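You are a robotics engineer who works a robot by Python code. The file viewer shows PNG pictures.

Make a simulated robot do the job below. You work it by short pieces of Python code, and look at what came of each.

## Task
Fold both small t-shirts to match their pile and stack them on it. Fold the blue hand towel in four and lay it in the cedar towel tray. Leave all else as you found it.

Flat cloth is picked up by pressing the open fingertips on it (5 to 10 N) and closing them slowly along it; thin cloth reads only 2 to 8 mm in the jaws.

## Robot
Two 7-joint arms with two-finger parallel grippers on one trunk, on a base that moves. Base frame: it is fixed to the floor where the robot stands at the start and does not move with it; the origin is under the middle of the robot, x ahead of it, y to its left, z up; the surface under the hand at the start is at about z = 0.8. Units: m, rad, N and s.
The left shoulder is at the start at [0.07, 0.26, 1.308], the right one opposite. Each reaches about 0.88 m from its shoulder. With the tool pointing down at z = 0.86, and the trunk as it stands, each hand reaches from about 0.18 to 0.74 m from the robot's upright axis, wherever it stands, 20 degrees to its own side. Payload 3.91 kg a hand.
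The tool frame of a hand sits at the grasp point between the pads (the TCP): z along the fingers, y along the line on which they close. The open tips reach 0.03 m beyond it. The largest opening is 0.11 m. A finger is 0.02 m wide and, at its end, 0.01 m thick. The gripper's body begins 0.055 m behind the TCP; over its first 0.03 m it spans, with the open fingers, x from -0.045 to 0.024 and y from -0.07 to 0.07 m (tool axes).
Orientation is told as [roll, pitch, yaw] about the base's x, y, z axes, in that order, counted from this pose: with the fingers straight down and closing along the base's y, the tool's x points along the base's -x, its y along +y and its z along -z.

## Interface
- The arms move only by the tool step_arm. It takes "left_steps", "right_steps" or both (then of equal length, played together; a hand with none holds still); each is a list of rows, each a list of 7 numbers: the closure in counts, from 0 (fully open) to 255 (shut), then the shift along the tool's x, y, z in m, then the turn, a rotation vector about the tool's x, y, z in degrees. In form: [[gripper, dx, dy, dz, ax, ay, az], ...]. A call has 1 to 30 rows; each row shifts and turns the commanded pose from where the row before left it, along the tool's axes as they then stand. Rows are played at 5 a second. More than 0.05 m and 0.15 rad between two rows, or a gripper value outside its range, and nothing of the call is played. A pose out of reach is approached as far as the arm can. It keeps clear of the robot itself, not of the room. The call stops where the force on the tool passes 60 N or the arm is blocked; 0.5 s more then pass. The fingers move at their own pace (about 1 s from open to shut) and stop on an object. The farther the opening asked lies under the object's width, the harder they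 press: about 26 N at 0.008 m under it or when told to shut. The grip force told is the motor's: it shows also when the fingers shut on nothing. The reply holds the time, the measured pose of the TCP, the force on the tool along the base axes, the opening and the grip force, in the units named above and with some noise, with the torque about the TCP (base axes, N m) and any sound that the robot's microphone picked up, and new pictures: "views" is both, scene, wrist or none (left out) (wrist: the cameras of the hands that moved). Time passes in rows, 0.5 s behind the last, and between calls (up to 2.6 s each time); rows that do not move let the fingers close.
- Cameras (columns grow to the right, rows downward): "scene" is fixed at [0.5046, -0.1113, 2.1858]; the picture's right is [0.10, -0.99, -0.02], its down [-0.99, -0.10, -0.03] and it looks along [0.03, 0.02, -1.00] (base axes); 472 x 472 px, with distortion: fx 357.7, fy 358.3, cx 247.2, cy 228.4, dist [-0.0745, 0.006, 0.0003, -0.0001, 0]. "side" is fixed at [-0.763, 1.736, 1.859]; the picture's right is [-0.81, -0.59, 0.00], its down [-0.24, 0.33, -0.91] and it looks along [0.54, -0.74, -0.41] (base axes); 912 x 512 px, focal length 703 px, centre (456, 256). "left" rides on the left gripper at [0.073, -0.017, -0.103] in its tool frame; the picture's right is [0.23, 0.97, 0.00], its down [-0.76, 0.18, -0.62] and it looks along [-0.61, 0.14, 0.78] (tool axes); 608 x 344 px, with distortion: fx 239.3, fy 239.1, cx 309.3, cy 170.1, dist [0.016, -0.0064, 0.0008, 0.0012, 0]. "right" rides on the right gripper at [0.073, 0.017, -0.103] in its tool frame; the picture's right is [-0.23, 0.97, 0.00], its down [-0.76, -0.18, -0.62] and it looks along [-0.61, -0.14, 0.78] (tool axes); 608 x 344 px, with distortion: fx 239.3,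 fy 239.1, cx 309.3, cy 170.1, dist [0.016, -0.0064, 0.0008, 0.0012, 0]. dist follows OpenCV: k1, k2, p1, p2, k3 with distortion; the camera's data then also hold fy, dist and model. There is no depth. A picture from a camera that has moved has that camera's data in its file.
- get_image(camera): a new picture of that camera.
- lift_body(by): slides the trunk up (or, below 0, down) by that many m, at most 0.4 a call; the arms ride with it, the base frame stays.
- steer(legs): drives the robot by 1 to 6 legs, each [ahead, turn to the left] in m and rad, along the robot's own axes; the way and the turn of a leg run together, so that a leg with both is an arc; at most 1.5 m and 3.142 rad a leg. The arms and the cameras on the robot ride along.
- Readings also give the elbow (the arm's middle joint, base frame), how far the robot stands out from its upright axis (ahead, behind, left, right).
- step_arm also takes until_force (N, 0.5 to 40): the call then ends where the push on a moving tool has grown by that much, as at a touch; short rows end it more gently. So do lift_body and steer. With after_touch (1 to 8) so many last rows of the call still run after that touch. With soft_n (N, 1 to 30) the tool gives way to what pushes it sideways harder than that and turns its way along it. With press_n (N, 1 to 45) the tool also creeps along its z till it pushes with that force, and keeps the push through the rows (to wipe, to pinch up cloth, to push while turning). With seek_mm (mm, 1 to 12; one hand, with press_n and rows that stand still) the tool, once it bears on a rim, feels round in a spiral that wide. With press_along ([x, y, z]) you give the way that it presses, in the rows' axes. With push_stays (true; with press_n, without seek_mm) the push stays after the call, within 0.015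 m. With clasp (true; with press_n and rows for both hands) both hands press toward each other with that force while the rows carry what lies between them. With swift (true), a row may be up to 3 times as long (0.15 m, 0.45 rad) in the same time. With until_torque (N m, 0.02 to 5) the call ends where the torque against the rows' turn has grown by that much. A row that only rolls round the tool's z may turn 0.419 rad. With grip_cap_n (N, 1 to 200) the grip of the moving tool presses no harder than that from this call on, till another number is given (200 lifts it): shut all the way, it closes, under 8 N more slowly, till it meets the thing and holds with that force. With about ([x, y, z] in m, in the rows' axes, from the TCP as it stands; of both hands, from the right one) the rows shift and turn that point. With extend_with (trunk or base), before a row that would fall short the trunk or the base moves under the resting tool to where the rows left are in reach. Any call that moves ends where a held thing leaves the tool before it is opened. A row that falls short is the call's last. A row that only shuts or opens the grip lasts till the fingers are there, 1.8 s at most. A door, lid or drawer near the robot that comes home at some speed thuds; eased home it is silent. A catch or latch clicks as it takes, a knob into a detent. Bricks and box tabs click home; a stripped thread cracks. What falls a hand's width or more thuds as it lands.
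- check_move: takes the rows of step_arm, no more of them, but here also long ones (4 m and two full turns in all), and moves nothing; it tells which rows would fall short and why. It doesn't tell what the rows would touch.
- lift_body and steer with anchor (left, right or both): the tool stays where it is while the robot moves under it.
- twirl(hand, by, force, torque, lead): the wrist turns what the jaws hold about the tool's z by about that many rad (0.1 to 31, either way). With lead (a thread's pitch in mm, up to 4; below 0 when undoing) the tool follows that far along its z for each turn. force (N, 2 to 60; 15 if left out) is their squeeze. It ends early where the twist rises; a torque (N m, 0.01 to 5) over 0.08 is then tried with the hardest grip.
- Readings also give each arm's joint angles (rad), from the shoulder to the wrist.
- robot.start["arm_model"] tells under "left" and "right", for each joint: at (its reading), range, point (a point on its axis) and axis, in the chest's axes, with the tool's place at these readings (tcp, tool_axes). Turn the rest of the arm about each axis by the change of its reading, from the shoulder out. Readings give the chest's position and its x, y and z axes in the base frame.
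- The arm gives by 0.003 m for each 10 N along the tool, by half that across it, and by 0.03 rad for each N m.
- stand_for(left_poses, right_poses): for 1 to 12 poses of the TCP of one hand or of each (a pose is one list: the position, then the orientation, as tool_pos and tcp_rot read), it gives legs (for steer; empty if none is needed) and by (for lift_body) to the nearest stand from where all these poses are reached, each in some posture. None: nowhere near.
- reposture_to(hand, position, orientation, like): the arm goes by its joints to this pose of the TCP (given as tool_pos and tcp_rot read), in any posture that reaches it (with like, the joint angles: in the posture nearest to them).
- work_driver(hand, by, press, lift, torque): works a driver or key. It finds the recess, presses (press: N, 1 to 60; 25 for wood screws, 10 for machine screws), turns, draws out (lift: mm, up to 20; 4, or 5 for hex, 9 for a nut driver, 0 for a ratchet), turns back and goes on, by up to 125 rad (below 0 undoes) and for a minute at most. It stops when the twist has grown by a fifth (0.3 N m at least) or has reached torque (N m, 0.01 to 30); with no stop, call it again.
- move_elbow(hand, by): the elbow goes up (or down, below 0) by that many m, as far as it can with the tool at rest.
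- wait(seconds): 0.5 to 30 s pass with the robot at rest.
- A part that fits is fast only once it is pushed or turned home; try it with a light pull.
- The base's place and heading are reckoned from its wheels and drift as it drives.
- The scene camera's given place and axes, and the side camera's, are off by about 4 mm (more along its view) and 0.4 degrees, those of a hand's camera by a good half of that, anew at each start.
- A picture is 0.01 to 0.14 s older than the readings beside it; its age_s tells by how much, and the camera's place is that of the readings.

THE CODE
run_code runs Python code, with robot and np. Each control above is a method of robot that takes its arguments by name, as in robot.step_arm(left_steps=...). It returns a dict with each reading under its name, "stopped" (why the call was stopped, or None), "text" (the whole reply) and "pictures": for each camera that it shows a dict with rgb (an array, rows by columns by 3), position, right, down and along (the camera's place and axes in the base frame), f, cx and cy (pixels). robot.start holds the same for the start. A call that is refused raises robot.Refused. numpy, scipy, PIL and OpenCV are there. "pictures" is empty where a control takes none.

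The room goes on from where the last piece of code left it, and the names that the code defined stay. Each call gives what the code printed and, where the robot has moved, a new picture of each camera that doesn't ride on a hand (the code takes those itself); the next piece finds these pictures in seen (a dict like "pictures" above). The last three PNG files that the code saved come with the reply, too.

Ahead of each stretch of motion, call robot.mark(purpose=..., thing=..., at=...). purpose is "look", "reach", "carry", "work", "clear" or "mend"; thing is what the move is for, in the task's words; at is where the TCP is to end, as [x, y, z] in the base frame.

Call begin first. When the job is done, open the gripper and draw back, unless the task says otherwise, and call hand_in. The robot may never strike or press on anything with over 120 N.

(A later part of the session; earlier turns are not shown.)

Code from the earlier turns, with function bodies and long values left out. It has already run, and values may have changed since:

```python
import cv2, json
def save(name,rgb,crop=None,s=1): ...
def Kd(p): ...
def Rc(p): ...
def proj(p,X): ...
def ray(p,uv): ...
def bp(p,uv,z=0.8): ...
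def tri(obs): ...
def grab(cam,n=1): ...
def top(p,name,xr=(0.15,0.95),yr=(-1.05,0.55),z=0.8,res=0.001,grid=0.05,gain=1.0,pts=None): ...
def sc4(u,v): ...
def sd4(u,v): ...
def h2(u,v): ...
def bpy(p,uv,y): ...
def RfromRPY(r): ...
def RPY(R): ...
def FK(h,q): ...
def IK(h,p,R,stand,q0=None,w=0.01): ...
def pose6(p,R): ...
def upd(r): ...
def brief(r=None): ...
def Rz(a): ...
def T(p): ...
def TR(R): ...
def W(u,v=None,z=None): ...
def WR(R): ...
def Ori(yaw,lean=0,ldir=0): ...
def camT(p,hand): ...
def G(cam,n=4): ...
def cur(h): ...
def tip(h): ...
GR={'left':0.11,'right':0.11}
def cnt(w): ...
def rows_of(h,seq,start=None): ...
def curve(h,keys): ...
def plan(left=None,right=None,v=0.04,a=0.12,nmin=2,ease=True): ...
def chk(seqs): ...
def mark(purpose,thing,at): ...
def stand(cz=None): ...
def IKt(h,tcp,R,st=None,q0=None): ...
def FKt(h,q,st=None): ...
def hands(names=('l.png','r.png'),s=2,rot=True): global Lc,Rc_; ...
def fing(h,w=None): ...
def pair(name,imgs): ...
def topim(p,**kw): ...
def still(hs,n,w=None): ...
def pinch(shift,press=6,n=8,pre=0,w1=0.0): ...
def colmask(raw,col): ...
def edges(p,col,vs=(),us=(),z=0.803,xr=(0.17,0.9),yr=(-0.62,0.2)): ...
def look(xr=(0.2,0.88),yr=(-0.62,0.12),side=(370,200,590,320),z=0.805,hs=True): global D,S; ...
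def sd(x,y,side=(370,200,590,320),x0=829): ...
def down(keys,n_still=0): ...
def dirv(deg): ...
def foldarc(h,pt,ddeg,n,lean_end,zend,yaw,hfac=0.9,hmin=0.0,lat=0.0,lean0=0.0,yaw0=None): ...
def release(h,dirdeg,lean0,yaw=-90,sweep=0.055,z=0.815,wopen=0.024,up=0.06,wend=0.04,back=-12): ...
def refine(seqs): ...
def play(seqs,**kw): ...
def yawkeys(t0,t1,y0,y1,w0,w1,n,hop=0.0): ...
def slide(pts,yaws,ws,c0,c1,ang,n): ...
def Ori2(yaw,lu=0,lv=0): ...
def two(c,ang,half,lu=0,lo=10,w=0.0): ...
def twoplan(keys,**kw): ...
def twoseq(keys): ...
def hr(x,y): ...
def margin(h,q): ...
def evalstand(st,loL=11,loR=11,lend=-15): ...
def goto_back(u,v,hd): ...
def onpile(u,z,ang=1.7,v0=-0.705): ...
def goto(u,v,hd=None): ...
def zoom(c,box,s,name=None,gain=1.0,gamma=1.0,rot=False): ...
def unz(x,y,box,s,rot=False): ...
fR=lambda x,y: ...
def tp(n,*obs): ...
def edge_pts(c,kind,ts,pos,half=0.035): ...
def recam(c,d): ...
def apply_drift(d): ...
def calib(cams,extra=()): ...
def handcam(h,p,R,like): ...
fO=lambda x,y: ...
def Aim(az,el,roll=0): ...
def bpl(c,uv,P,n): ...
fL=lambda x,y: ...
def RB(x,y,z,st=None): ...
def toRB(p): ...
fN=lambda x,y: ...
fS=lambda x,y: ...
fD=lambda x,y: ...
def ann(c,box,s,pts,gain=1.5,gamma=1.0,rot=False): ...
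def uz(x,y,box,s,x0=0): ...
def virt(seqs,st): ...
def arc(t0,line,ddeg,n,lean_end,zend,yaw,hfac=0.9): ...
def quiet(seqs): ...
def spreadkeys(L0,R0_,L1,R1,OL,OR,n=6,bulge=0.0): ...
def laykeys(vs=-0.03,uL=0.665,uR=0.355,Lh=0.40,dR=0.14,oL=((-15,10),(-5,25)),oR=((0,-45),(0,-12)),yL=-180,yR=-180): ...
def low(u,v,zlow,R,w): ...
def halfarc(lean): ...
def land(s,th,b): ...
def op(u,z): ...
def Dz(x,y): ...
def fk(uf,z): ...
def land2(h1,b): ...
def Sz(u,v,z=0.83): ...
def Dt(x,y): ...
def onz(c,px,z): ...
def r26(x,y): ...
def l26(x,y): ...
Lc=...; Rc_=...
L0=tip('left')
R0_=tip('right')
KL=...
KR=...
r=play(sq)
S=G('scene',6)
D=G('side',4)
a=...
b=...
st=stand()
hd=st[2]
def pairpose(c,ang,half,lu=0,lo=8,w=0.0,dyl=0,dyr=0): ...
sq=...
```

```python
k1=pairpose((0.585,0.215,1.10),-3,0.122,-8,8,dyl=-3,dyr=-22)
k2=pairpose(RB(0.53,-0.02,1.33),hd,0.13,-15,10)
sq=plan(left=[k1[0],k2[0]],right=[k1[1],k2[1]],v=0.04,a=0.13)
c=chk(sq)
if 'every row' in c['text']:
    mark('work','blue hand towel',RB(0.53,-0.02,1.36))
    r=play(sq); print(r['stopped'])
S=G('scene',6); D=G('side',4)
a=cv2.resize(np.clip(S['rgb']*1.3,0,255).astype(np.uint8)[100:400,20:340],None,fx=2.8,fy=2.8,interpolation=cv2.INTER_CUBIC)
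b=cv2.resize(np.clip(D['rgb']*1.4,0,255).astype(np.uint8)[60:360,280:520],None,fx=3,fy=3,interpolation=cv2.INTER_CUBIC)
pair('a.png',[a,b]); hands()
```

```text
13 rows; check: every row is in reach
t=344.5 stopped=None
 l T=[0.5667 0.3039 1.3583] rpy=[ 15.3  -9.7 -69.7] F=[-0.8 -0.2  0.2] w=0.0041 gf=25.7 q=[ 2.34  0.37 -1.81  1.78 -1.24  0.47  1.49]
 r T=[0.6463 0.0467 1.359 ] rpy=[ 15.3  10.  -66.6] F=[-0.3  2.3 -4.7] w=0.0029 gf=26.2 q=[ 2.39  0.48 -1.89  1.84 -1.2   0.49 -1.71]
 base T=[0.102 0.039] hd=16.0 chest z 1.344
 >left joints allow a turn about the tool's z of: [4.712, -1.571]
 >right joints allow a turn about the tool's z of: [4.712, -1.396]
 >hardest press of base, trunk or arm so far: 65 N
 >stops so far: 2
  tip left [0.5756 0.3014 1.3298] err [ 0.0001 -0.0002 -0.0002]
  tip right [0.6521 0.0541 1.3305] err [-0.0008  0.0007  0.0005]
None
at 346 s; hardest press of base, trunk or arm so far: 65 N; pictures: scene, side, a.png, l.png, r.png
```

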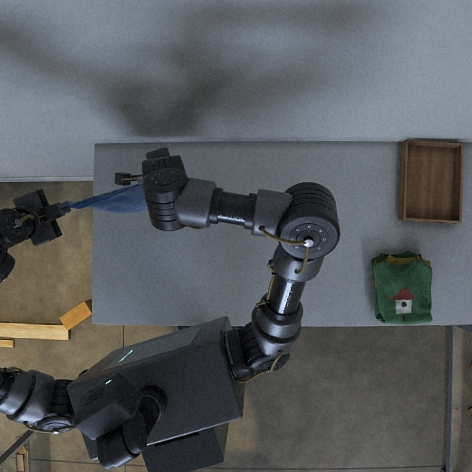

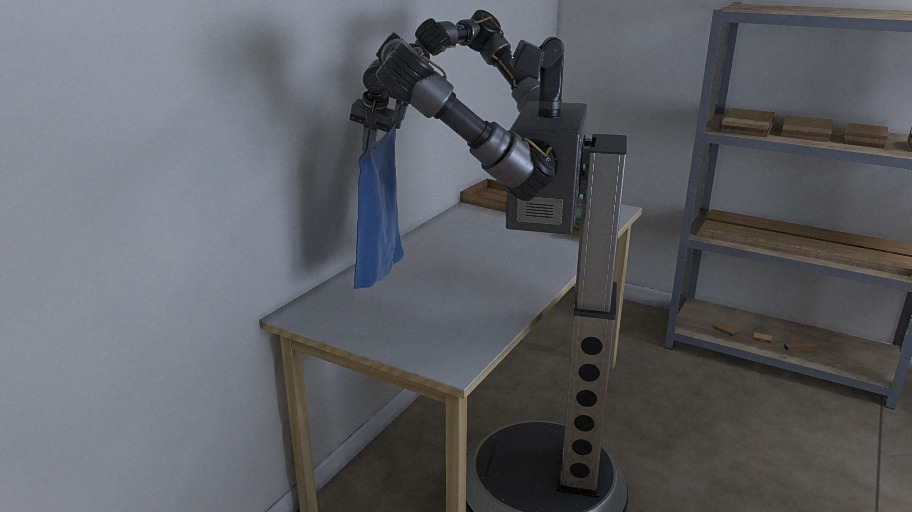

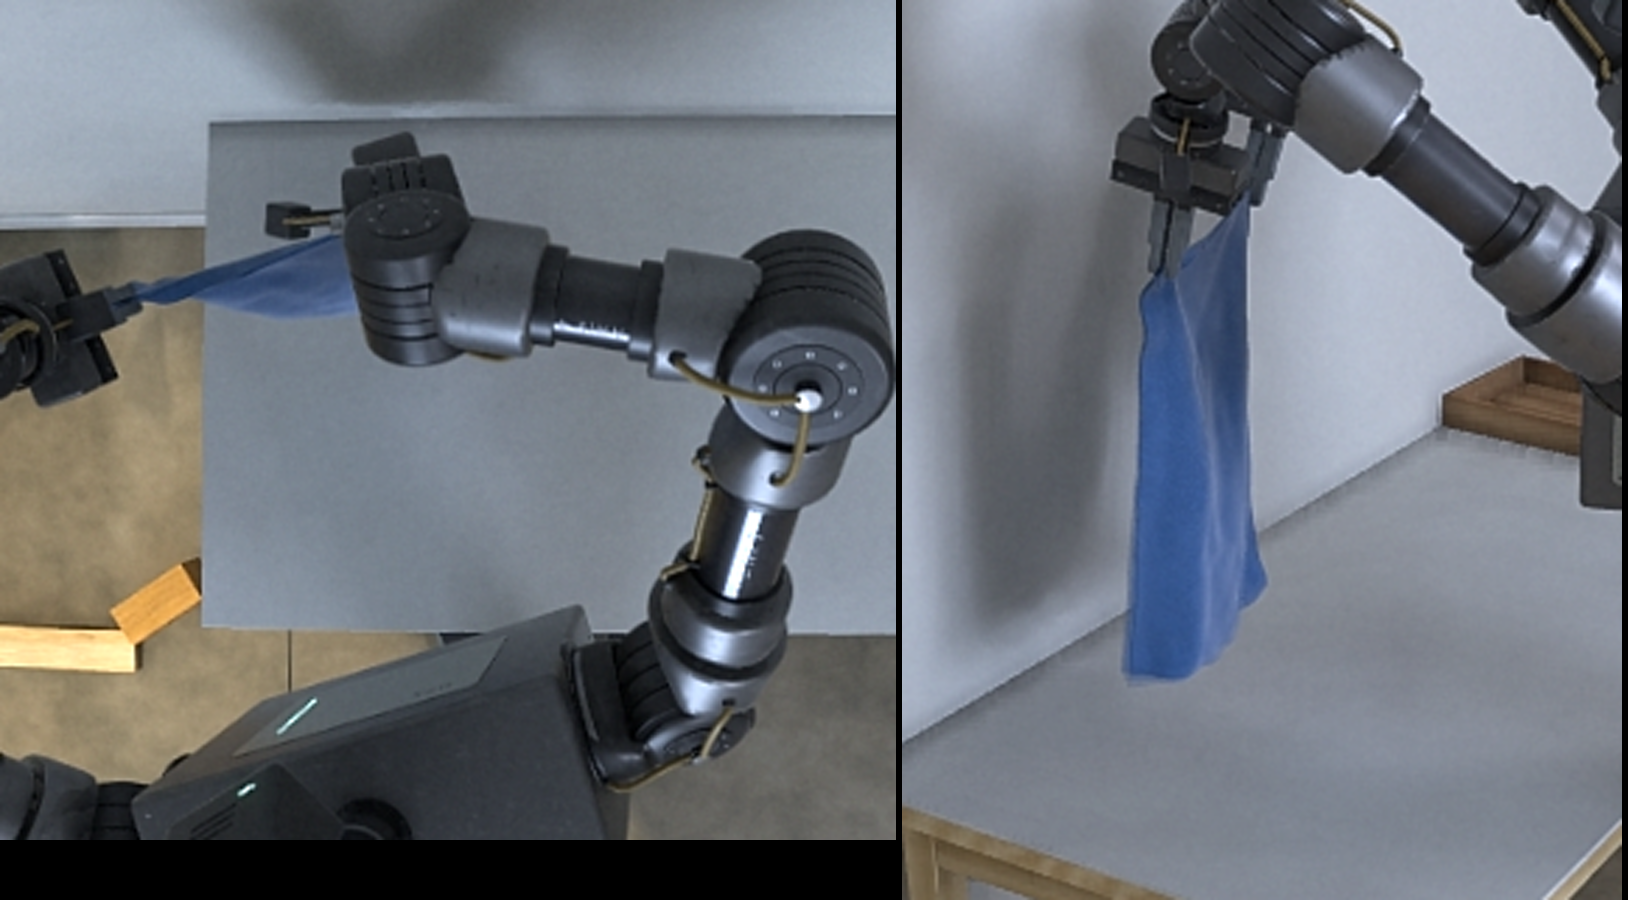

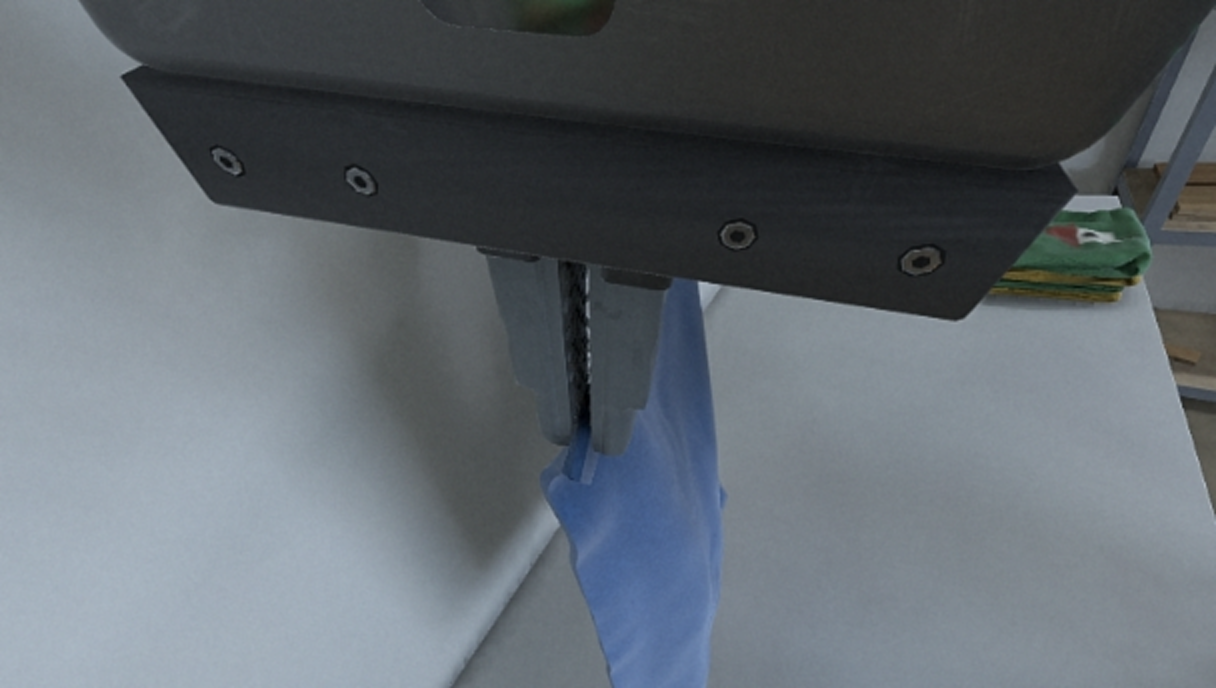

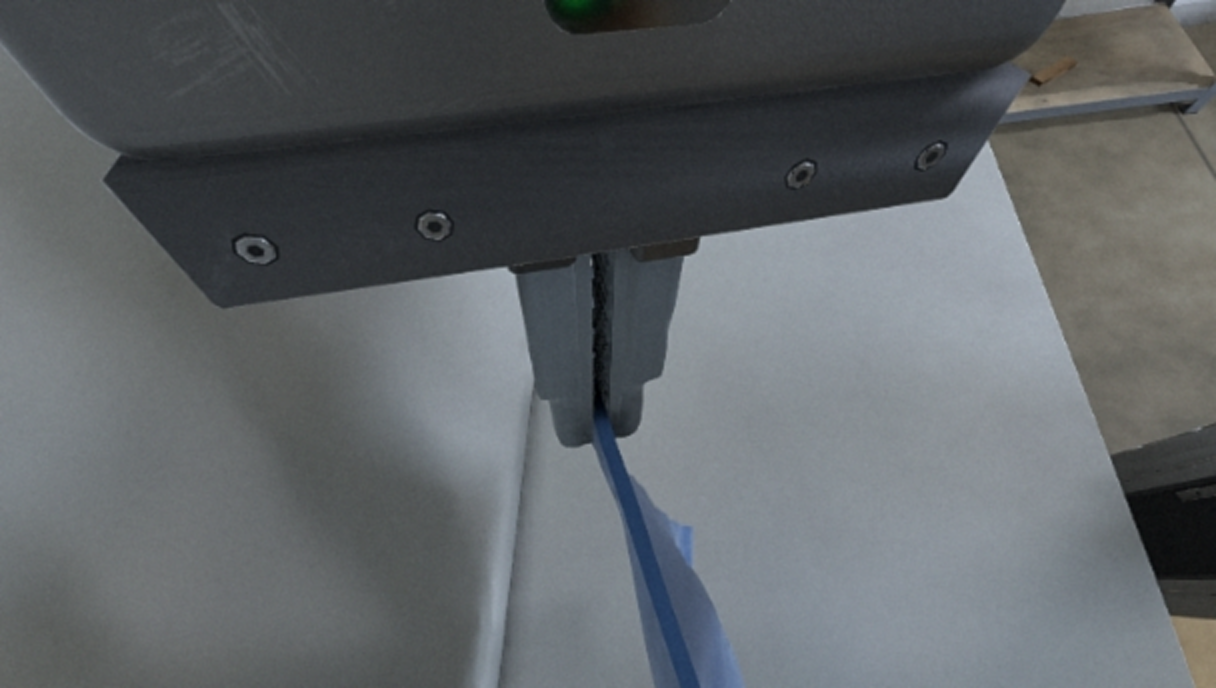

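```python
S=G('scene',6); D=G('side',6); hands()
b=cv2.resize(np.clip(D['rgb']*1.5,0,255).astype(np.uint8)[110:310,320:440],None,fx=5,fy=5,interpolation=cv2.INTER_CUBIC)
a=cv2.resize(np.clip(S['rgb']*1.5,0,255).astype(np.uint8)[150:250,30:190],None,fx=6,fy=6,interpolation=cv2.INTER_CUBIC)
pair('a.png',[a,b])
tl,tr_=tip('left'),tip('right')
for z in (1.33,0.95,0.9,0.85,0.8):
    print(z,proj(D,np.r_[tl[:2],z]).round(1),proj(D,np.r_[tr_[:2],z]).round(1),proj(S,np.r_[tl[:2],z]).round(1))
```

```text
1.33 [366.2 150.5] [394.8 128. ] [ 67.5 206.1]
0.95 [372.9 275. ] [398.9 241.7] [123.1 216.5]
0.9 [373.7 290. ] [399.4 255.5] [128.1 217.4]
0.85 [374.5 304.7] [399.9 269.1] [132.7 218.3]
0.8 [375.3 319.1] [400.4 282.5] [137.  219.1]
at 347 s; hardest press of base, trunk or arm so far: 65 N; pictures: l.png, r.png, a.png
```

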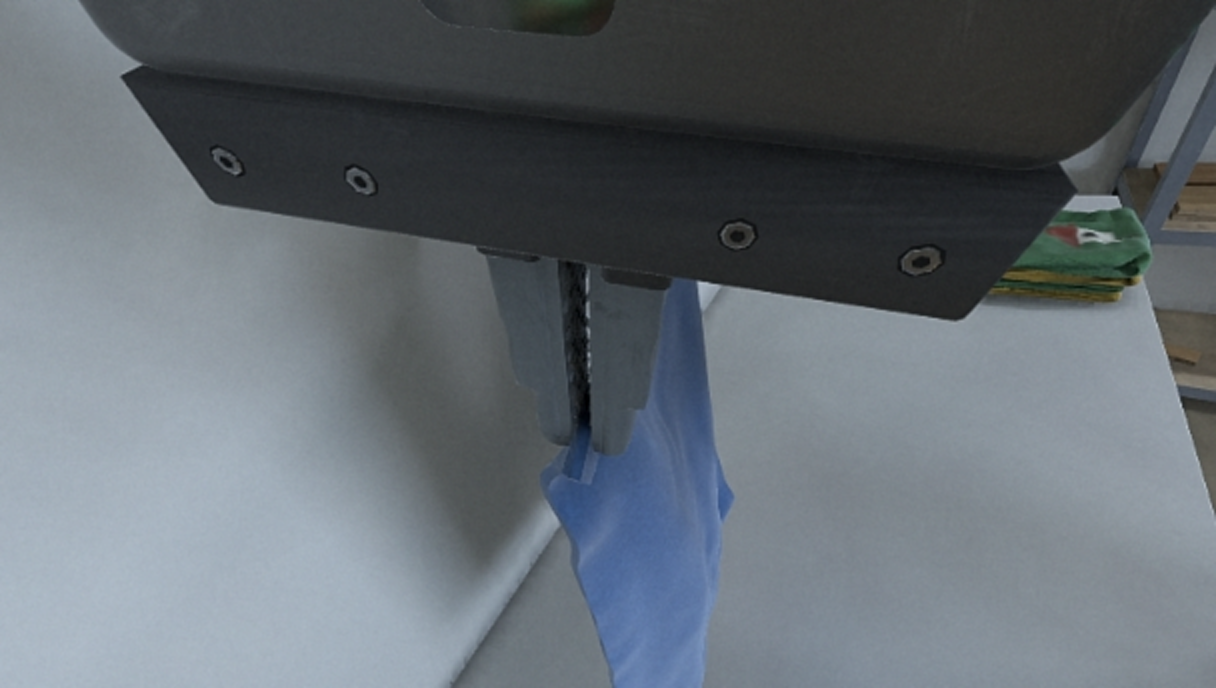

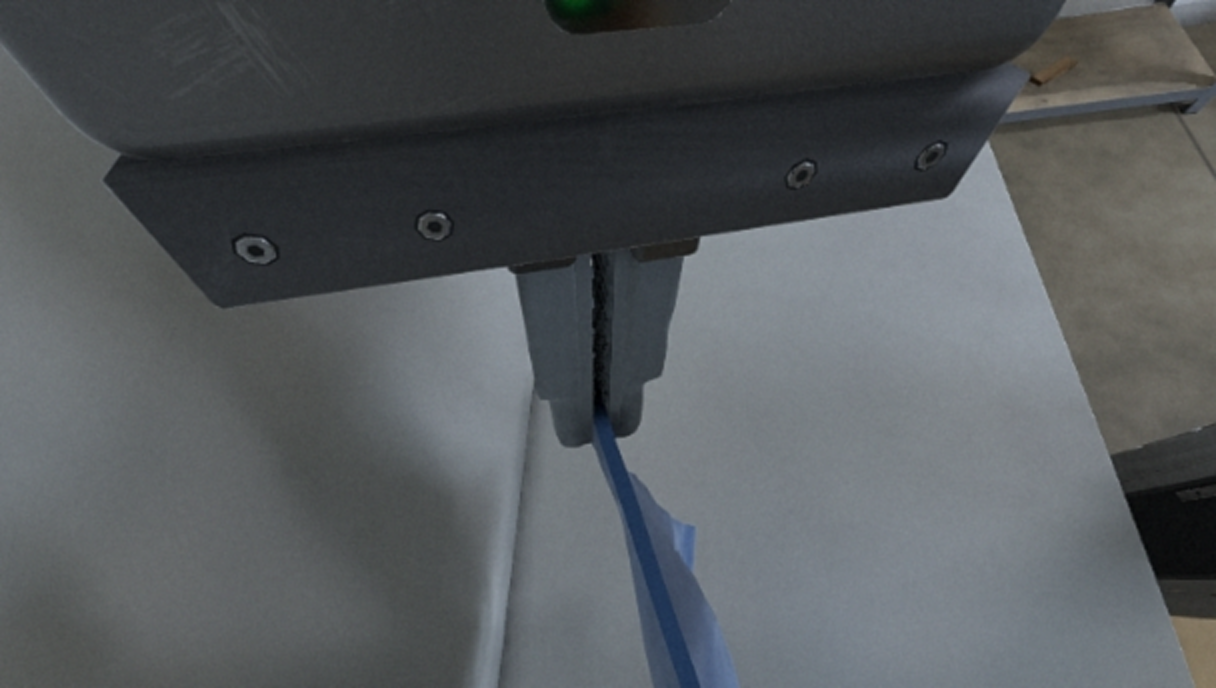

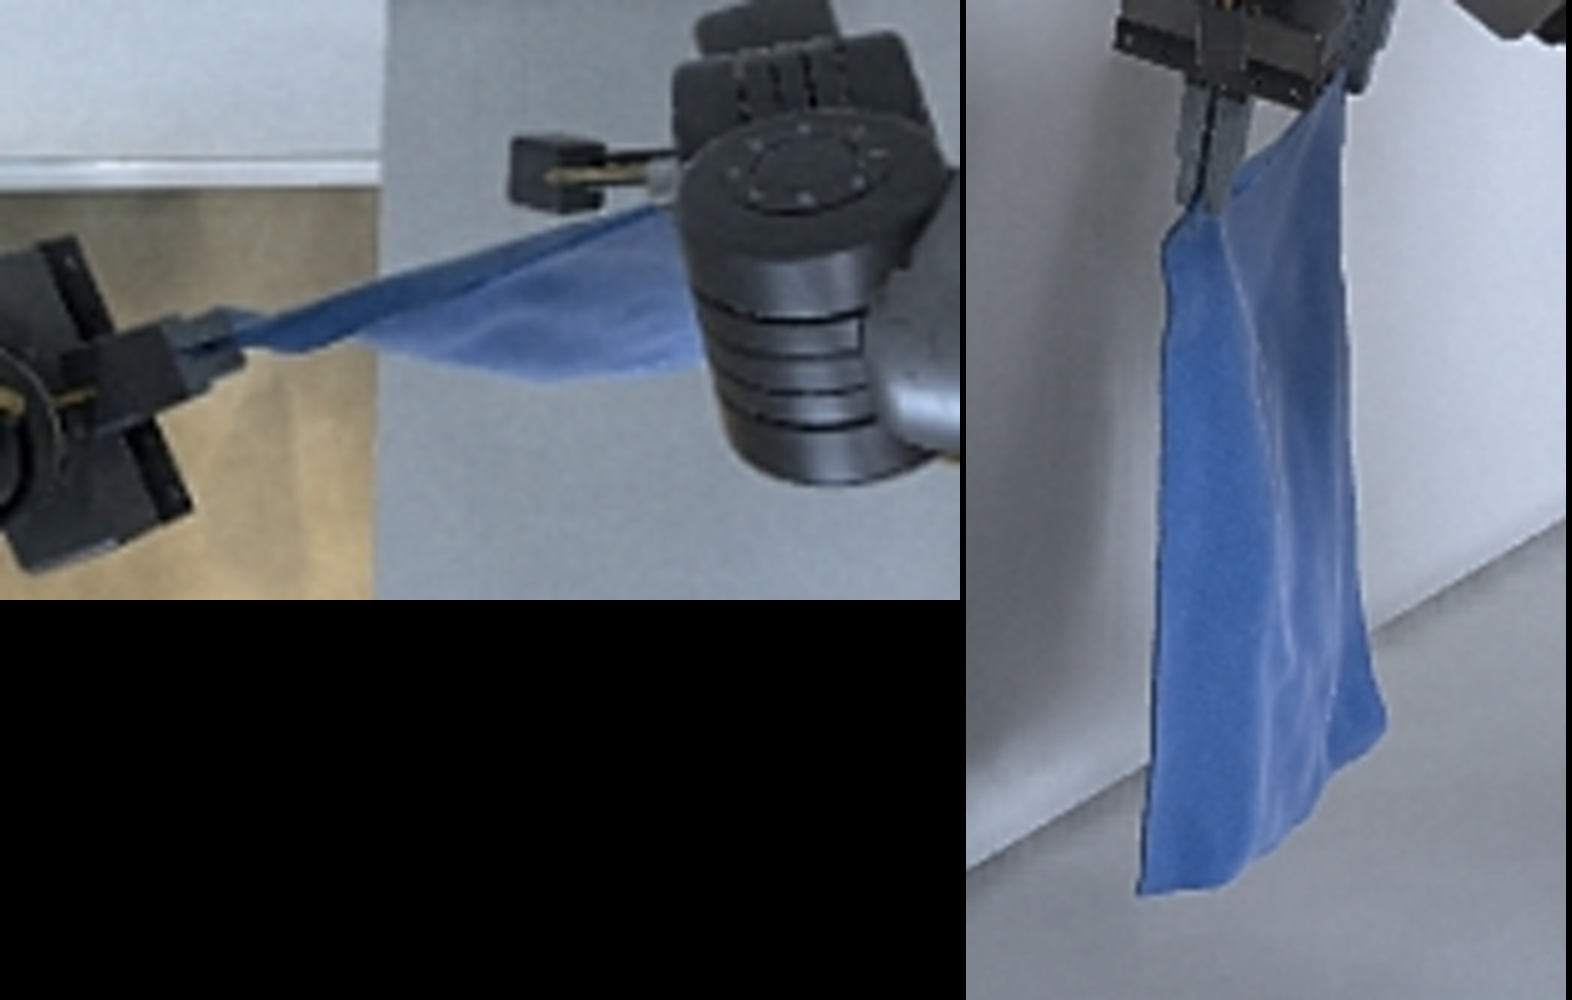

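```python
print('BR',tri([(D,np.array([404,256.5])),(Lc,np.array(hr(734,497)))]))
print('BR2',tri([(D,np.array([404,256.5])),(Rc_,np.array(hr(694,527)))]))
rr=ray(D,[354.6,288.6])[0]
for s in np.arange(2.0,2.4,0.04): 
    p=D['position']+rr*s; print(p.round(3),toRB(p).round(3),proj(S,p).round(1))
print(toRB(tl),toRB(tr_))
```

```text
BR (array([0.63664783, 0.04926074, 0.89817415]), [array([ 0.1, -0. ]), array([ 0.1, -0. ])])
BR2 (array([0.63502646, 0.05252274, 0.89973716]), [array([-0.1,  0. ]), array([-0.1,  0.1])])
[0.549 0.422 0.964] [0.541 0.233 0.964] [ 88.1 223.7]
[0.572 0.394 0.946] [0.554 0.2   0.946] [ 98.  217.6]
[0.595 0.367 0.928] [0.568 0.166 0.928] [107.7 211.6]
[0.618 0.339 0.91 ] [0.581 0.133 0.91 ] [117.2 205.7]
[0.64  0.311 0.892] [0.595 0.1   0.892] [126.4 200. ]
[0.663 0.284 0.875] [0.608 0.067 0.875] [135.5 194.5]
[0.686 0.256 0.857] [0.622 0.034 0.857] [144.3 189. ]
[0.708 0.228 0.839] [0.635 0.001 0.839] [152.9 183.8]
[0.731 0.201 0.821] [ 0.649 -0.032  0.821] [161.3 178.6]
[0.754 0.173 0.803] [ 0.662 -0.066  0.803] [169.5 173.6]
[0.53007638 0.109858   1.32977525] [ 0.52950135 -0.14901668  1.33050497]
at 347 s; hardest press of base, trunk or arm so far: 65 N; pictures: none, as the robot has not moved
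```

```python
def FO(al,dyaw,ld,ll):
    """orientation in the towel's frame: lean ld along its axis, ll to its left"""
    return Rz(np.radians(al))@Ori2(dyaw,ld,ll)
def P(C,al,a,b,z): return np.r_[np.array(C[:2]),0]+dirv(al)*a+dirv(al+90)*b+[0,0,z]
def test(Cx,Cy,g,verbose=False):
    al=hd+g; C=RB(Cx,Cy,0); L=[];R=[]
    for a,z,ld in((-0.20,1.27,5),(-0.08,1.19,8),(0.06,1.08,0),(0.16,0.98,-8),(0.05,0.98,-15),(-0.06,0.9,-25),(-0.105,0.825,-30),(-0.16,0.815,10),(-0.16,0.88,0)):
        L.append((P(C,al,a,0.133,z),FO(al,-90,ld,6),0)); R.append((P(C,al,a,-0.133,z),FO(al,-90,ld,-6),0))
    # second fold
    if g<0:
        L.append((P(C,al,-0.12,0.15,0.88),FO(al,0,-5,-5),0)); R.append((P(C,al,0.1,0.05,0.90),FO(al,-180,0,-10),0))
        for b,z,ll in((0.135,0.81,-8),(0.0,0.93,-10),(-0.135,0.835,-22),(-0.19,0.83,5)):
            L.append((P(C,al,-0.092,b,z),FO(al,0,-6,ll),0)); R.append((P(C,al,0.092,b,z),FO(al,-180,3,ll),0))
    else:
        R.append((P(C,al,-0.12,-0.15,0.88),FO(al,0,-5,5),0)); L.append((P(C,al,0.1,-0.05,0.90),FO(al,-180,0,10),0))
        for b,z,ll in((0.135,0.81,-8),(0.0,0.93,-10),(-0.135,0.835,-22),(-0.19,0.83,5)):
            R.append((P(C,al,-0.092,-b,z),FO(al,0,-6,-ll),0)); L.append((P(C,al,0.092,-b,z),FO(al,-180,3,-ll),0))
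    try: t=quiet({'left':L,'right':R})
    except Exception as e:
        t=quiet({'left':L[:9],'right':R[:9]})+' || '+str(e)
    return t
for g in(-35,-45,40):
  for Cx,Cy in((0.47,0),(0.50,0.0),(0.48,0.04*np.sign(-g))):
    print(g,Cx,Cy,test(Cx,Cy,g)[:700]); print()
```

```text
-35 0.47 0 left hand would fall short: row 13, 14 (row 13: joint 5, 7 at its end (1 is at the shoulder); short by 0.161 m and 0.192 rad; another posture of the arm reaches the last pose; with extend_with the robot looks for a place from which the rows are in reach)
right hand would fall short: row 7, 8, 11 (row 7: joint 2, 5 at its end (1 is at the shoulder); short by 0.073 m and 0.07 rad; another posture of the arm reaches the last pose; with extend_with the robot looks for a place from which the rows are in reach)

-35 0.5 0.0 left hand would fall short: row 4, 13, 14 (row 4: joint 3 at its end (1 is at the shoulder); short by 0.012 m and 0.017 rad; another posture of the arm reaches the last pose; with extend_with the robot looks for a place from which the rows are in reach)
right hand would fall short: row 7, 11 (row 7: joint 2, 5 at its end (1 is at the shoulder); short by 0.033 m and 0.035 rad; another posture of the arm reaches the last pose; with extend_with the robot looks for a place from which the rows are in reach)

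-35 0.48 0.04 left hand would fall short: row 13, 14 (row 13: joint 5, 7 at its end (1 is at the shoulder); short by 0.139 m and 0.175 rad; another posture of the arm reaches the last pose; with extend_with the robot looks for a place from which the rows are in reach)
right hand would fall short: row 7, 8, 11 (row 7: joint 2, 5 at its end (1 is at the shoulder); short by 0.083 m and 0.07 rad; another posture of the arm reaches the last pose; with extend_with the robot looks for a place from which the rows are in reach)

-45 0.47 0 left hand would fall short: row 13, 14 (row 13: joint 5, 7 at its end (1 is at the shoulder); short by 0.082 m and 0.105 rad; another posture of the arm reaches the last pose; with extend_with the robot looks for a place from which the rows are in reach)
right hand would fall short: row 6, 7, 8, 11 (row 6: joint 2, 5 at its end (1 is at the shoulder); short by 0.008 m and 0.017 rad; another posture of the arm reaches the last pose; with extend_with the robot looks for a place from which the rows are in reach)

-45 0.5 0.0 left hand would fall short: row 4, 13 (row 4: joint 3 at its end (1 is at the shoulder); short by 0.051 m and 0.052 rad; another posture of the arm reaches the last pose; with extend_with the robot looks for a place from which the rows are in reach)
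right hand would fall short: row 7, 11 (row 7: joint 2, 5 at its end (1 is at the shoulder); short by 0.066 m and 0.052 rad; another posture of the arm reaches the last pose; with extend_with the robot looks for a place from which the rows are in reach)

-45 0.48 0.04 left hand would fall short: row 13, 14 (row 13: joint 5, 7 at its end (1 is at the shoulder); short by 0.075 m and 0.087 rad; another posture of the arm reaches the last pose; with extend_with the robot looks for a place from which the rows are in reach)
right hand would fall short: row 6, 7, 8, 11 (row 6: joint 2, 5 at its end (1 is at the shoulder); short by 0.018 m and 0.017 rad; another posture of the arm reaches the last pose; with extend_with the robot looks for a place from which the rows are in reach)

40 0.47 0 left hand would fall short: row 1, 2, 6, 7, 8, 11 (row 1: joint 7 at its end (1 is at the shoulder); short by 0.056 m and 0.122 rad; another posture of the arm reaches the last pose; with extend_with the robot looks for a place from which the rows are in reach)
right hand would fall short: row 10, 11, 12, 13, 14 (row 10: joint 3, 7 at its end (1 is at the shoulder); short by 0.023 m and 0.908 rad; another posture of the arm reaches the last pose; with extend_with the robot looks for a place from which the rows are in reach)

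40 0.5 0.0 left hand would fall short: row 1, 2, 6, 7, 8, 11 (row 1: joint 7 at its end (1 is at the shoulder); short by 0.031 m and 0.07 rad; another posture of the arm reaches the last pose; with extend_with the robot looks for a place from which the rows are in reach)
right hand would fall short: row 4, 10, 11, 12, 13, 14 (row 4: joint 3 at its end (1 is at the shoulder); short by 0.028 m and 0.035 rad; another posture of the arm reaches the last pose; with extend_with the robot looks for a place from which the rows are in reach)

40 0.48 -0.04 left hand would fall short: row 1, 2, 6, 7, 8, 11 (row 1: joint 7 at its end (1 is at the shoulder); short by 0.044 m and 0.105 rad; another posture of the arm reaches the last pose; with extend_with the robot looks for a place from which the rows are in reach)
right hand would fall short: row 10, 11, 12, 13, 14 (row 10: joint 3, 7 at its end (1 is at the shoulder); short by 0.026 m and 1.047 rad; another posture of the arm reaches the last pose; with extend_with the robot looks for a place from which the rows are in reach)
at 347 s; hardest press of base, trunk or arm so far: 65 N; pictures: scene, side
```

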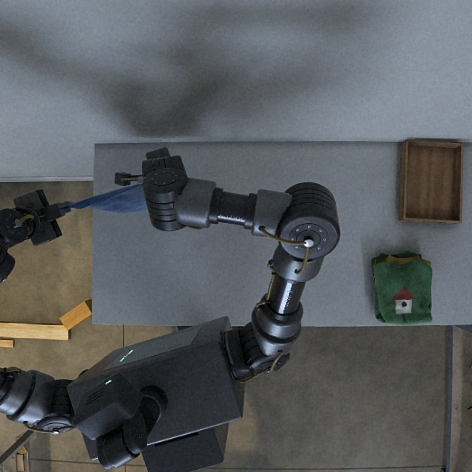

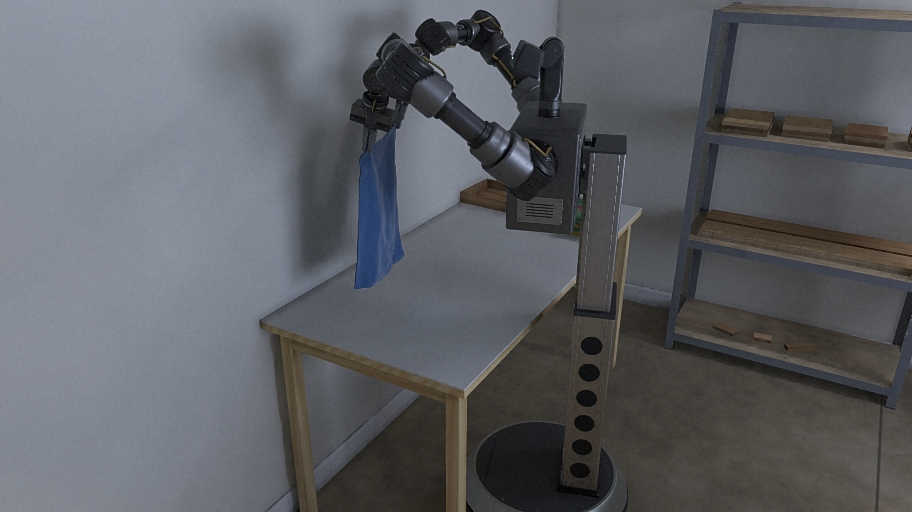

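```python
yc=-0.03
keys=[(0.585,1.305,-17),(0.625,1.262,-18),(0.60,1.230,-15),(0.52,1.187,-8),(0.45,1.135,-2),(0.395,1.07,3),(0.36,1.0,6)]
ks=[pairpose(RB(x,yc,z),hd,0.131,lu,10) for x,z,lu in keys]
sq=plan(left=[k[0] for k in ks],right=[k[1] for k in ks],v=0.028,a=0.1)
c=chk(sq)
keys2=[(0.40,0.99,10),(0.48,0.955,14),(0.56,0.89,20),(0.615,0.825,24),(0.67,0.815,-10),(0.675,0.88,0)]
ks2=[pairpose(RB(x,yc,z),hd,0.135,lu,8) for x,z,lu in keys2]
print(quiet({'left':[k[0] for k in ks+ks2],'right':[k[1] for k in ks+ks2]}))
```

```text
20 rows; check: every row is in reach
left hand would fall short: row 11, 12 (row 11: joint 3 at its end (1 is at the shoulder); short by 0.063 m and 0.052 rad; another posture of the arm reaches the last pose; with extend_with the robot looks for a place from which the rows are in reach)
right hand would fall short: row 11, 12 (row 11: joint 3 at its end (1 is at the shoulder); short by 0.055 m and 0.052 rad; another posture of the arm reaches the last pose; with extend_with the robot looks for a place from which the rows are in reach)
at 347 s; hardest press of base, trunk or arm so far: 65 N; pictures: scene, side
```

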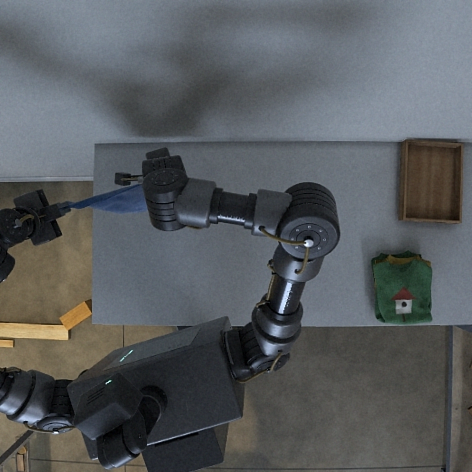

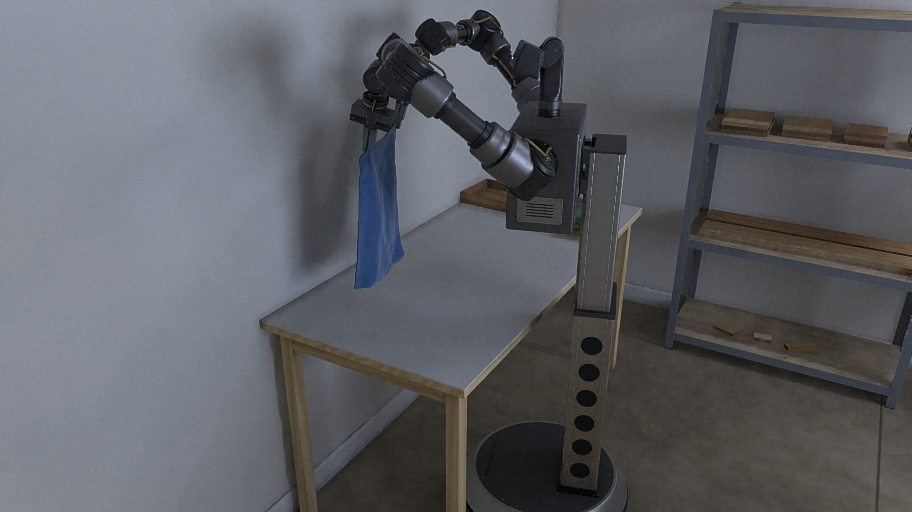

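```python
def tst(keys,half=0.133,lo=9):
    ks=[pairpose(RB(x,yc,z),hd,half,lu,lo) for x,z,lu in keys]
    return quiet({'left':[k[0] for k in ks],'right':[k[1] for k in ks]})
for dx,le in((-0.03,20),(-0.04,22),(-0.05,24),(-0.06,24),(-0.02,15)):
    K=[(x+dx,z,lu) for x,z,lu in keys[:-2]]+[(0.395+dx,1.07,6),(0.36+dx,1.0,10)]+[(0.40+dx,0.99,12),(0.48+dx,0.955,14),(0.56+dx,0.89,18),(0.61+dx,0.825,le),(0.665+dx,0.815,-10),(0.67+dx,0.88,0)]
    print(dx,le,tst(K)[:400])
K=[(0.42,1.30,0),(0.36,1.262,10),(0.385,1.23,10),(0.465,1.187,5),(0.535,1.135,0),(0.59,1.07,-4),(0.625,1.0,-8),(0.585,0.99,-12),(0.505,0.955,-18),(0.425,0.89,-24),(0.375,0.825,-28),(0.32,0.815,10),(0.315,0.88,0)]
print('toward',tst(K))
```

```text
-0.03 20 left hand would fall short: row 11 (row 11: joint 3 at its end (1 is at the shoulder); short by 0.015 m and 0.0 rad; another posture of the arm reaches the last pose; with extend_with the robot looks for a place from which the rows are in reach)
right hand would fall short: row 11 (row 11: joint 3 at its end (1 is at the shoulder); short by 0.006 m and 0.0 rad; another posture of the arm reaches t
-0.04 22 left hand would fall short: row 11 (row 11: joint 3 at its end (1 is at the shoulder); short by 0.014 m and 0.017 rad; another posture of the arm reaches the last pose; with extend_with the robot looks for a place from which the rows are in reach)
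right hand would fall short: row 11 (row 11: joint 3 at its end (1 is at the shoulder); short by 0.007 m and 0.0 rad; another posture of the arm reaches
-0.05 24 left hand would fall short: row 11 (row 11: joint 3 at its end (1 is at the shoulder); short by 0.013 m and 0.017 rad; another posture of the arm reaches the last pose; with extend_with the robot looks for a place from which the rows are in reach)
right hand would fall short: row 11 (row 11: joint 3 at its end (1 is at the shoulder); short by 0.006 m and 0.017 rad; another posture of the arm reach
-0.06 24 left hand would fall short: row 11 (row 11: joint 3 at its end (1 is at the shoulder); short by 0.006 m and 0.0 rad; another posture of the arm reaches the last pose; with extend_with the robot looks for a place from which the rows are in reach)
-0.02 15 every row is in reach
toward every row is in reach
at 347 s; hardest press of base, trunk or arm so far: 65 N; pictures: scene, side
```

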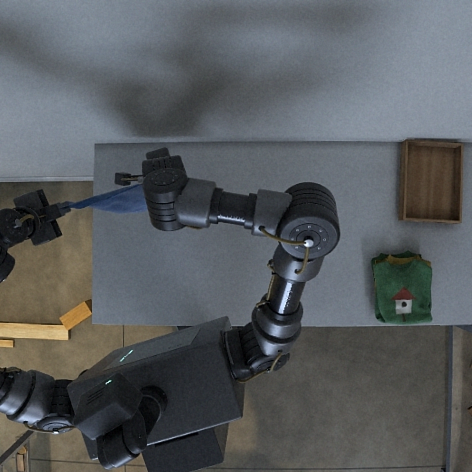

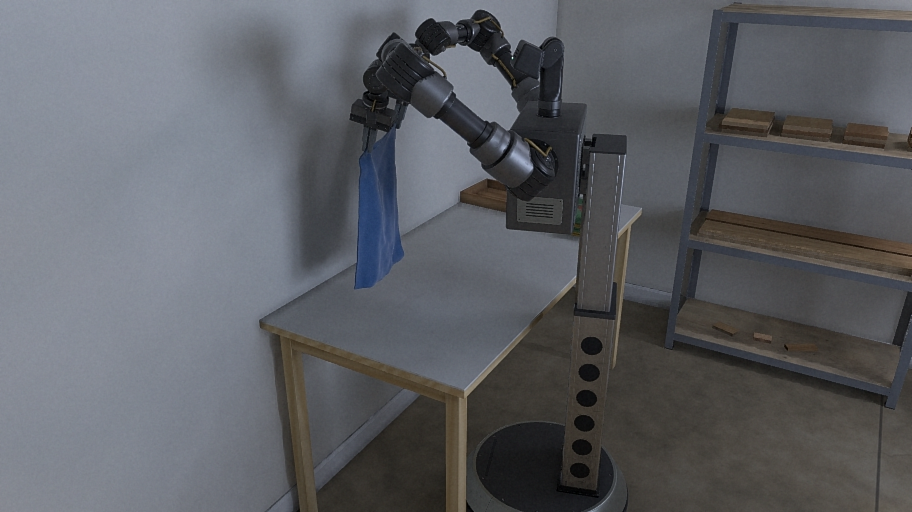

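```python
keys=[(0.565,1.30,-16),(0.592,1.262,-16),(0.567,1.231,-13),(0.485,1.188,-6),(0.412,1.135,1),(0.358,1.07,7),(0.325,1.005,11)]
ks=[pairpose(RB(x,yc,z),hd,0.131,lu,10) for x,z,lu in keys]
sq=plan(left=[k[0] for k in ks],right=[k[1] for k in ks],v=0.027,a=0.1)
c=chk(sq)
if 'every row' in c['text']:
    mark('work','blue hand towel',RB(0.325,yc,1.035))
    r=play(sq); print(r['stopped'])
look(xr=(0.2,0.88),yr=(-0.2,0.5),side=(310,200,510,360),z=0.803)
```

```text
20 rows; check: every row is in reach
t=351.4 stopped=None
 l T=[0.3859 0.2375 1.0339] rpy=[-11.3 -10.2 -67. ] F=[-1.   0.  -0.1] w=0.0041 gf=26.2 q=[ 1.68  0.35 -1.96  2.29 -1.   -0.02  1.88]
 r T=[ 0.4671 -0.022   1.0339] rpy=[-10.8   9.5 -69.3] F=[-0.2  1.6 -5. ] w=0.0029 gf=25.7 q=[ 1.74  0.53 -2.06  2.37 -0.98 -0.03 -1.4 ]
 base T=[0.102 0.039] hd=16.0 chest z 1.344
 >left joints allow a turn about the tool's z of: [4.887, -1.047]
 >right joints allow a turn about the tool's z of: [4.363, -1.571]
 >hardest press of base, trunk or arm so far: 65 N
 >stops so far: 2
  tip left [0.382  0.2306 1.0049] err [-0.0004 -0.0012 -0.0001]
  tip right [ 0.4603 -0.0189  1.0048] err [-0.0001 -0.0007 -0.0002]
None
at 352 s; hardest press of base, trunk or arm so far: 65 N; pictures: scene, side, a.png, l.png, r.png
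```

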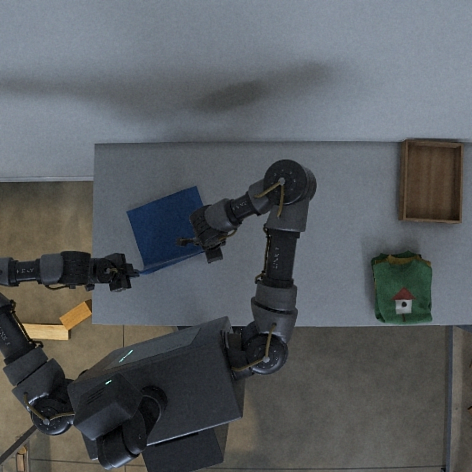

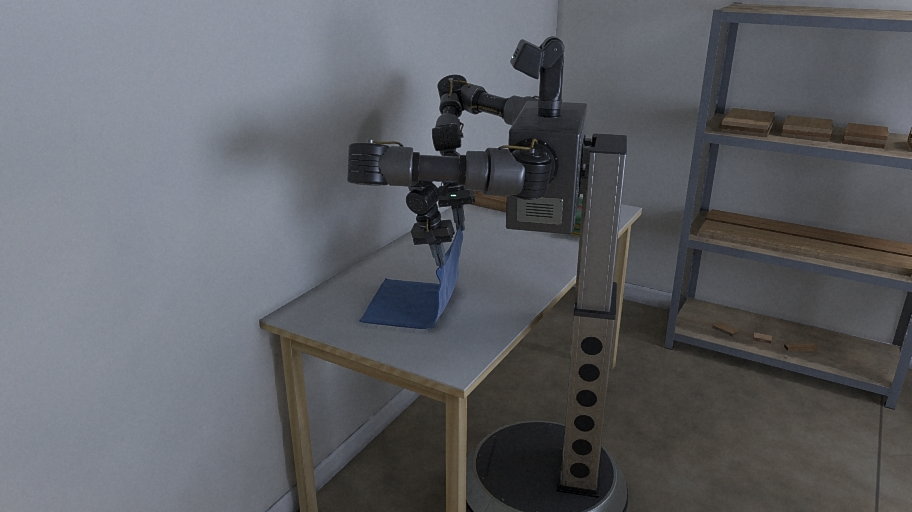

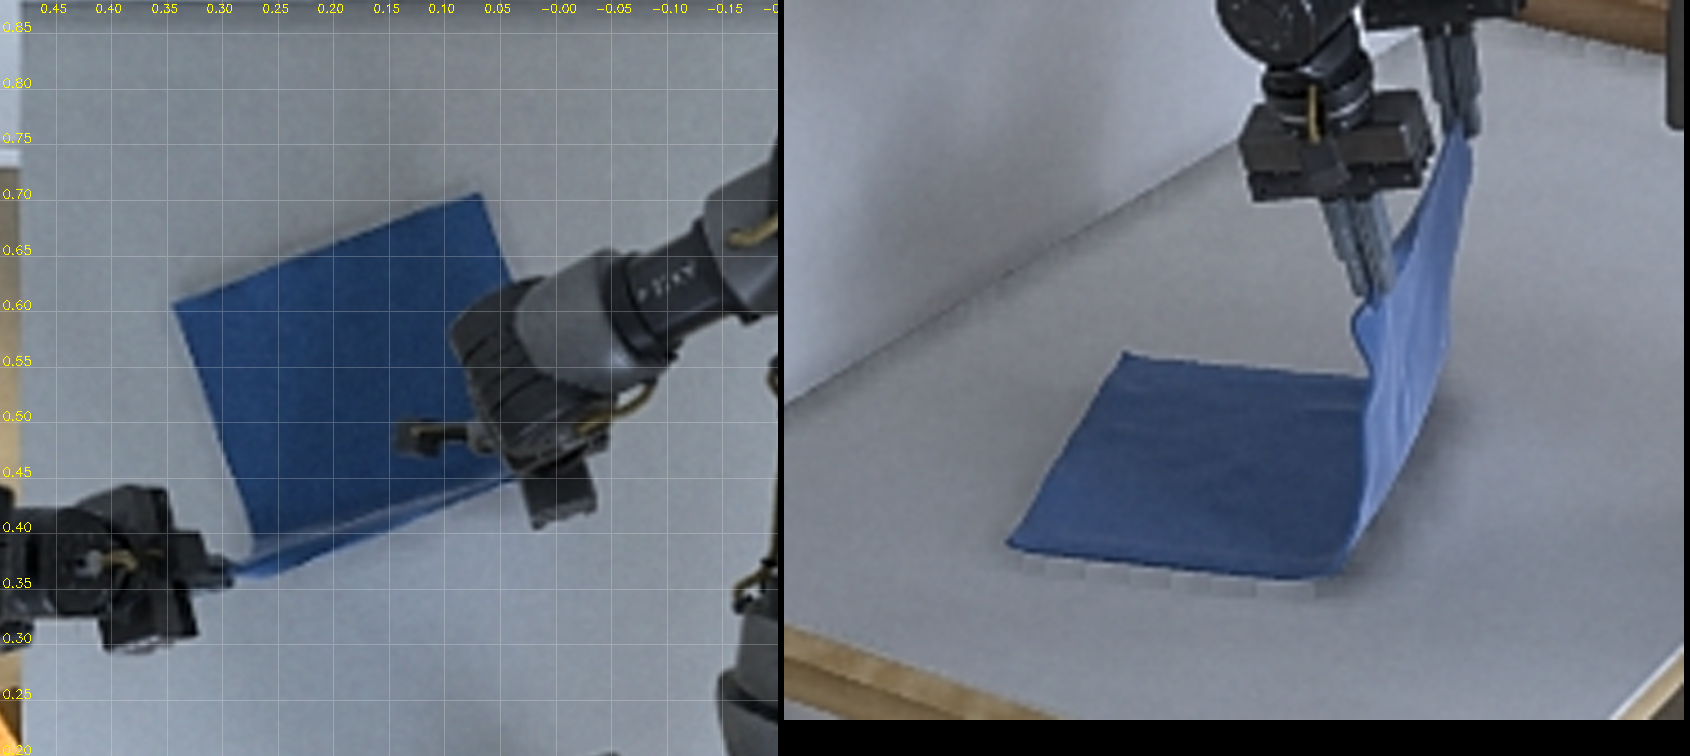

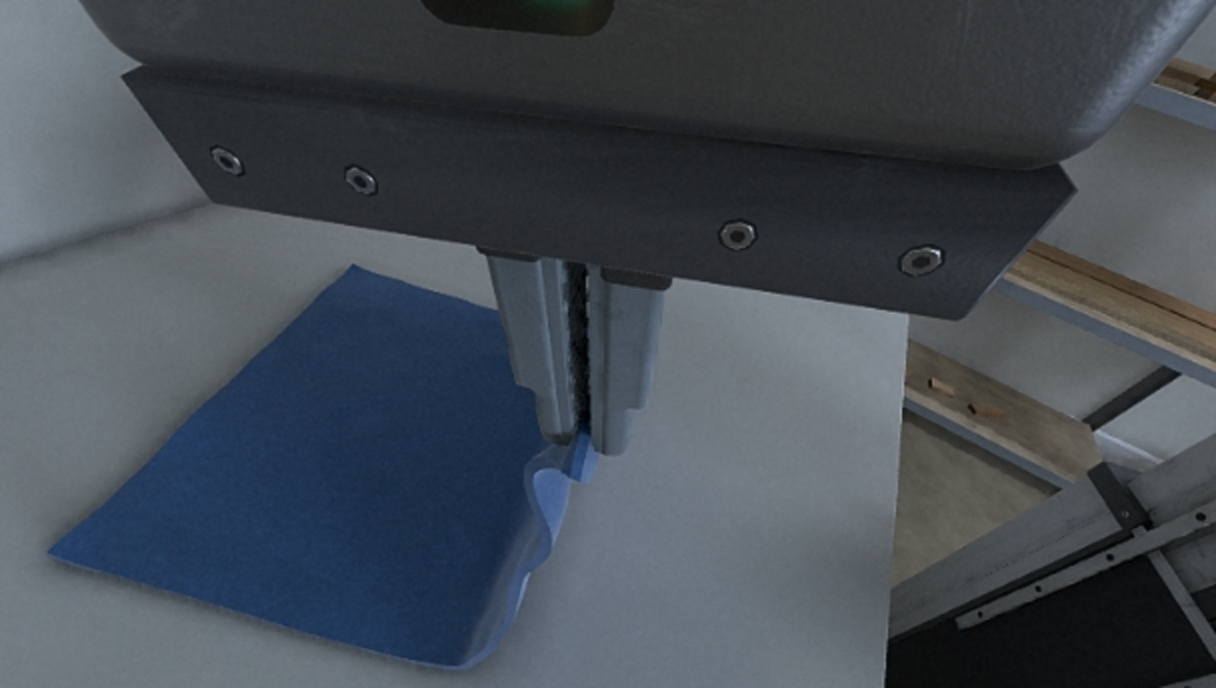

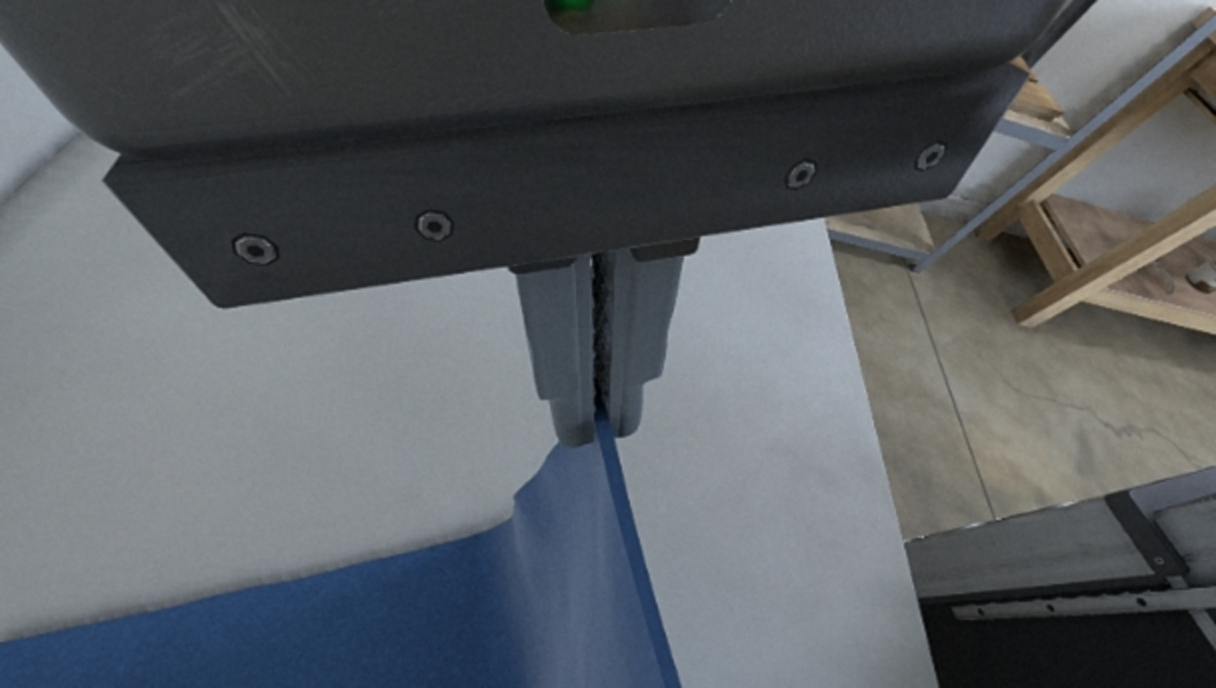

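```python
for n,c,px in(('FL',Lc,(47,551)),('FR',Lc,(352,265)),('Lmid',Lc,(250,615)),('Lnear',Lc,(420,664)),('Redge',Lc,(495,311)),('R0',Rc_,(0,641)),('R1',Rc_,(160,607)),('R2',Rc_,(400,554))):
    p=np.ravel(onz(c,hr(*px),0.803)); print(n,p.round(4),toRB(p).round(4))
print(toRB(tip('left')),toRB(tip('right')))
# where are the held corners against the tips
zoom(Lc,(230,190,350,300),8,'l.png',gain=1.5,rot=True)
a=zoom(D,(420,215,480,290),12,gain=1.7); b=zoom(S,(110,250,170,290),14,gain=1.7)
pair('a.png',[a,b])
print(proj(D,tip('left')),proj(D,tip('right')),proj(S,tip('left')))
```

```text
FL [0.6142 0.3424 0.803 ] [0.5791 0.1374 0.803 ]
FR [0.7112 0.0636 0.803 ] [ 0.5887 -0.1576  0.803 ]
Lmid [0.5051 0.3075 0.803 ] [0.4645 0.1366 0.803 ]
Lnear [0.4147 0.2766 0.803 ] [0.3691 0.134  0.803 ]
Redge [0.569  0.0186 0.803 ] [ 0.4396 -0.1583  0.803 ]
R0 [0.7108 0.0606 0.803 ] [ 0.5874 -0.1604  0.803 ]
R1 [0.6494 0.0393 0.803 ] [ 0.5225 -0.1624  0.803 ]
R2 [ 0.5365 -0.      0.803 ] [ 0.403  -0.1664  0.803 ]
[0.32418237 0.09985056 1.00494509] [ 0.32464054 -0.16171329  1.00483373]
[440.73525749 263.3233603 ] [460.35063752 230.13611139] [137.08374782 273.33921003]
at 352 s; hardest press of base, trunk or arm so far: 65 N; pictures: l.png, a.png
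```

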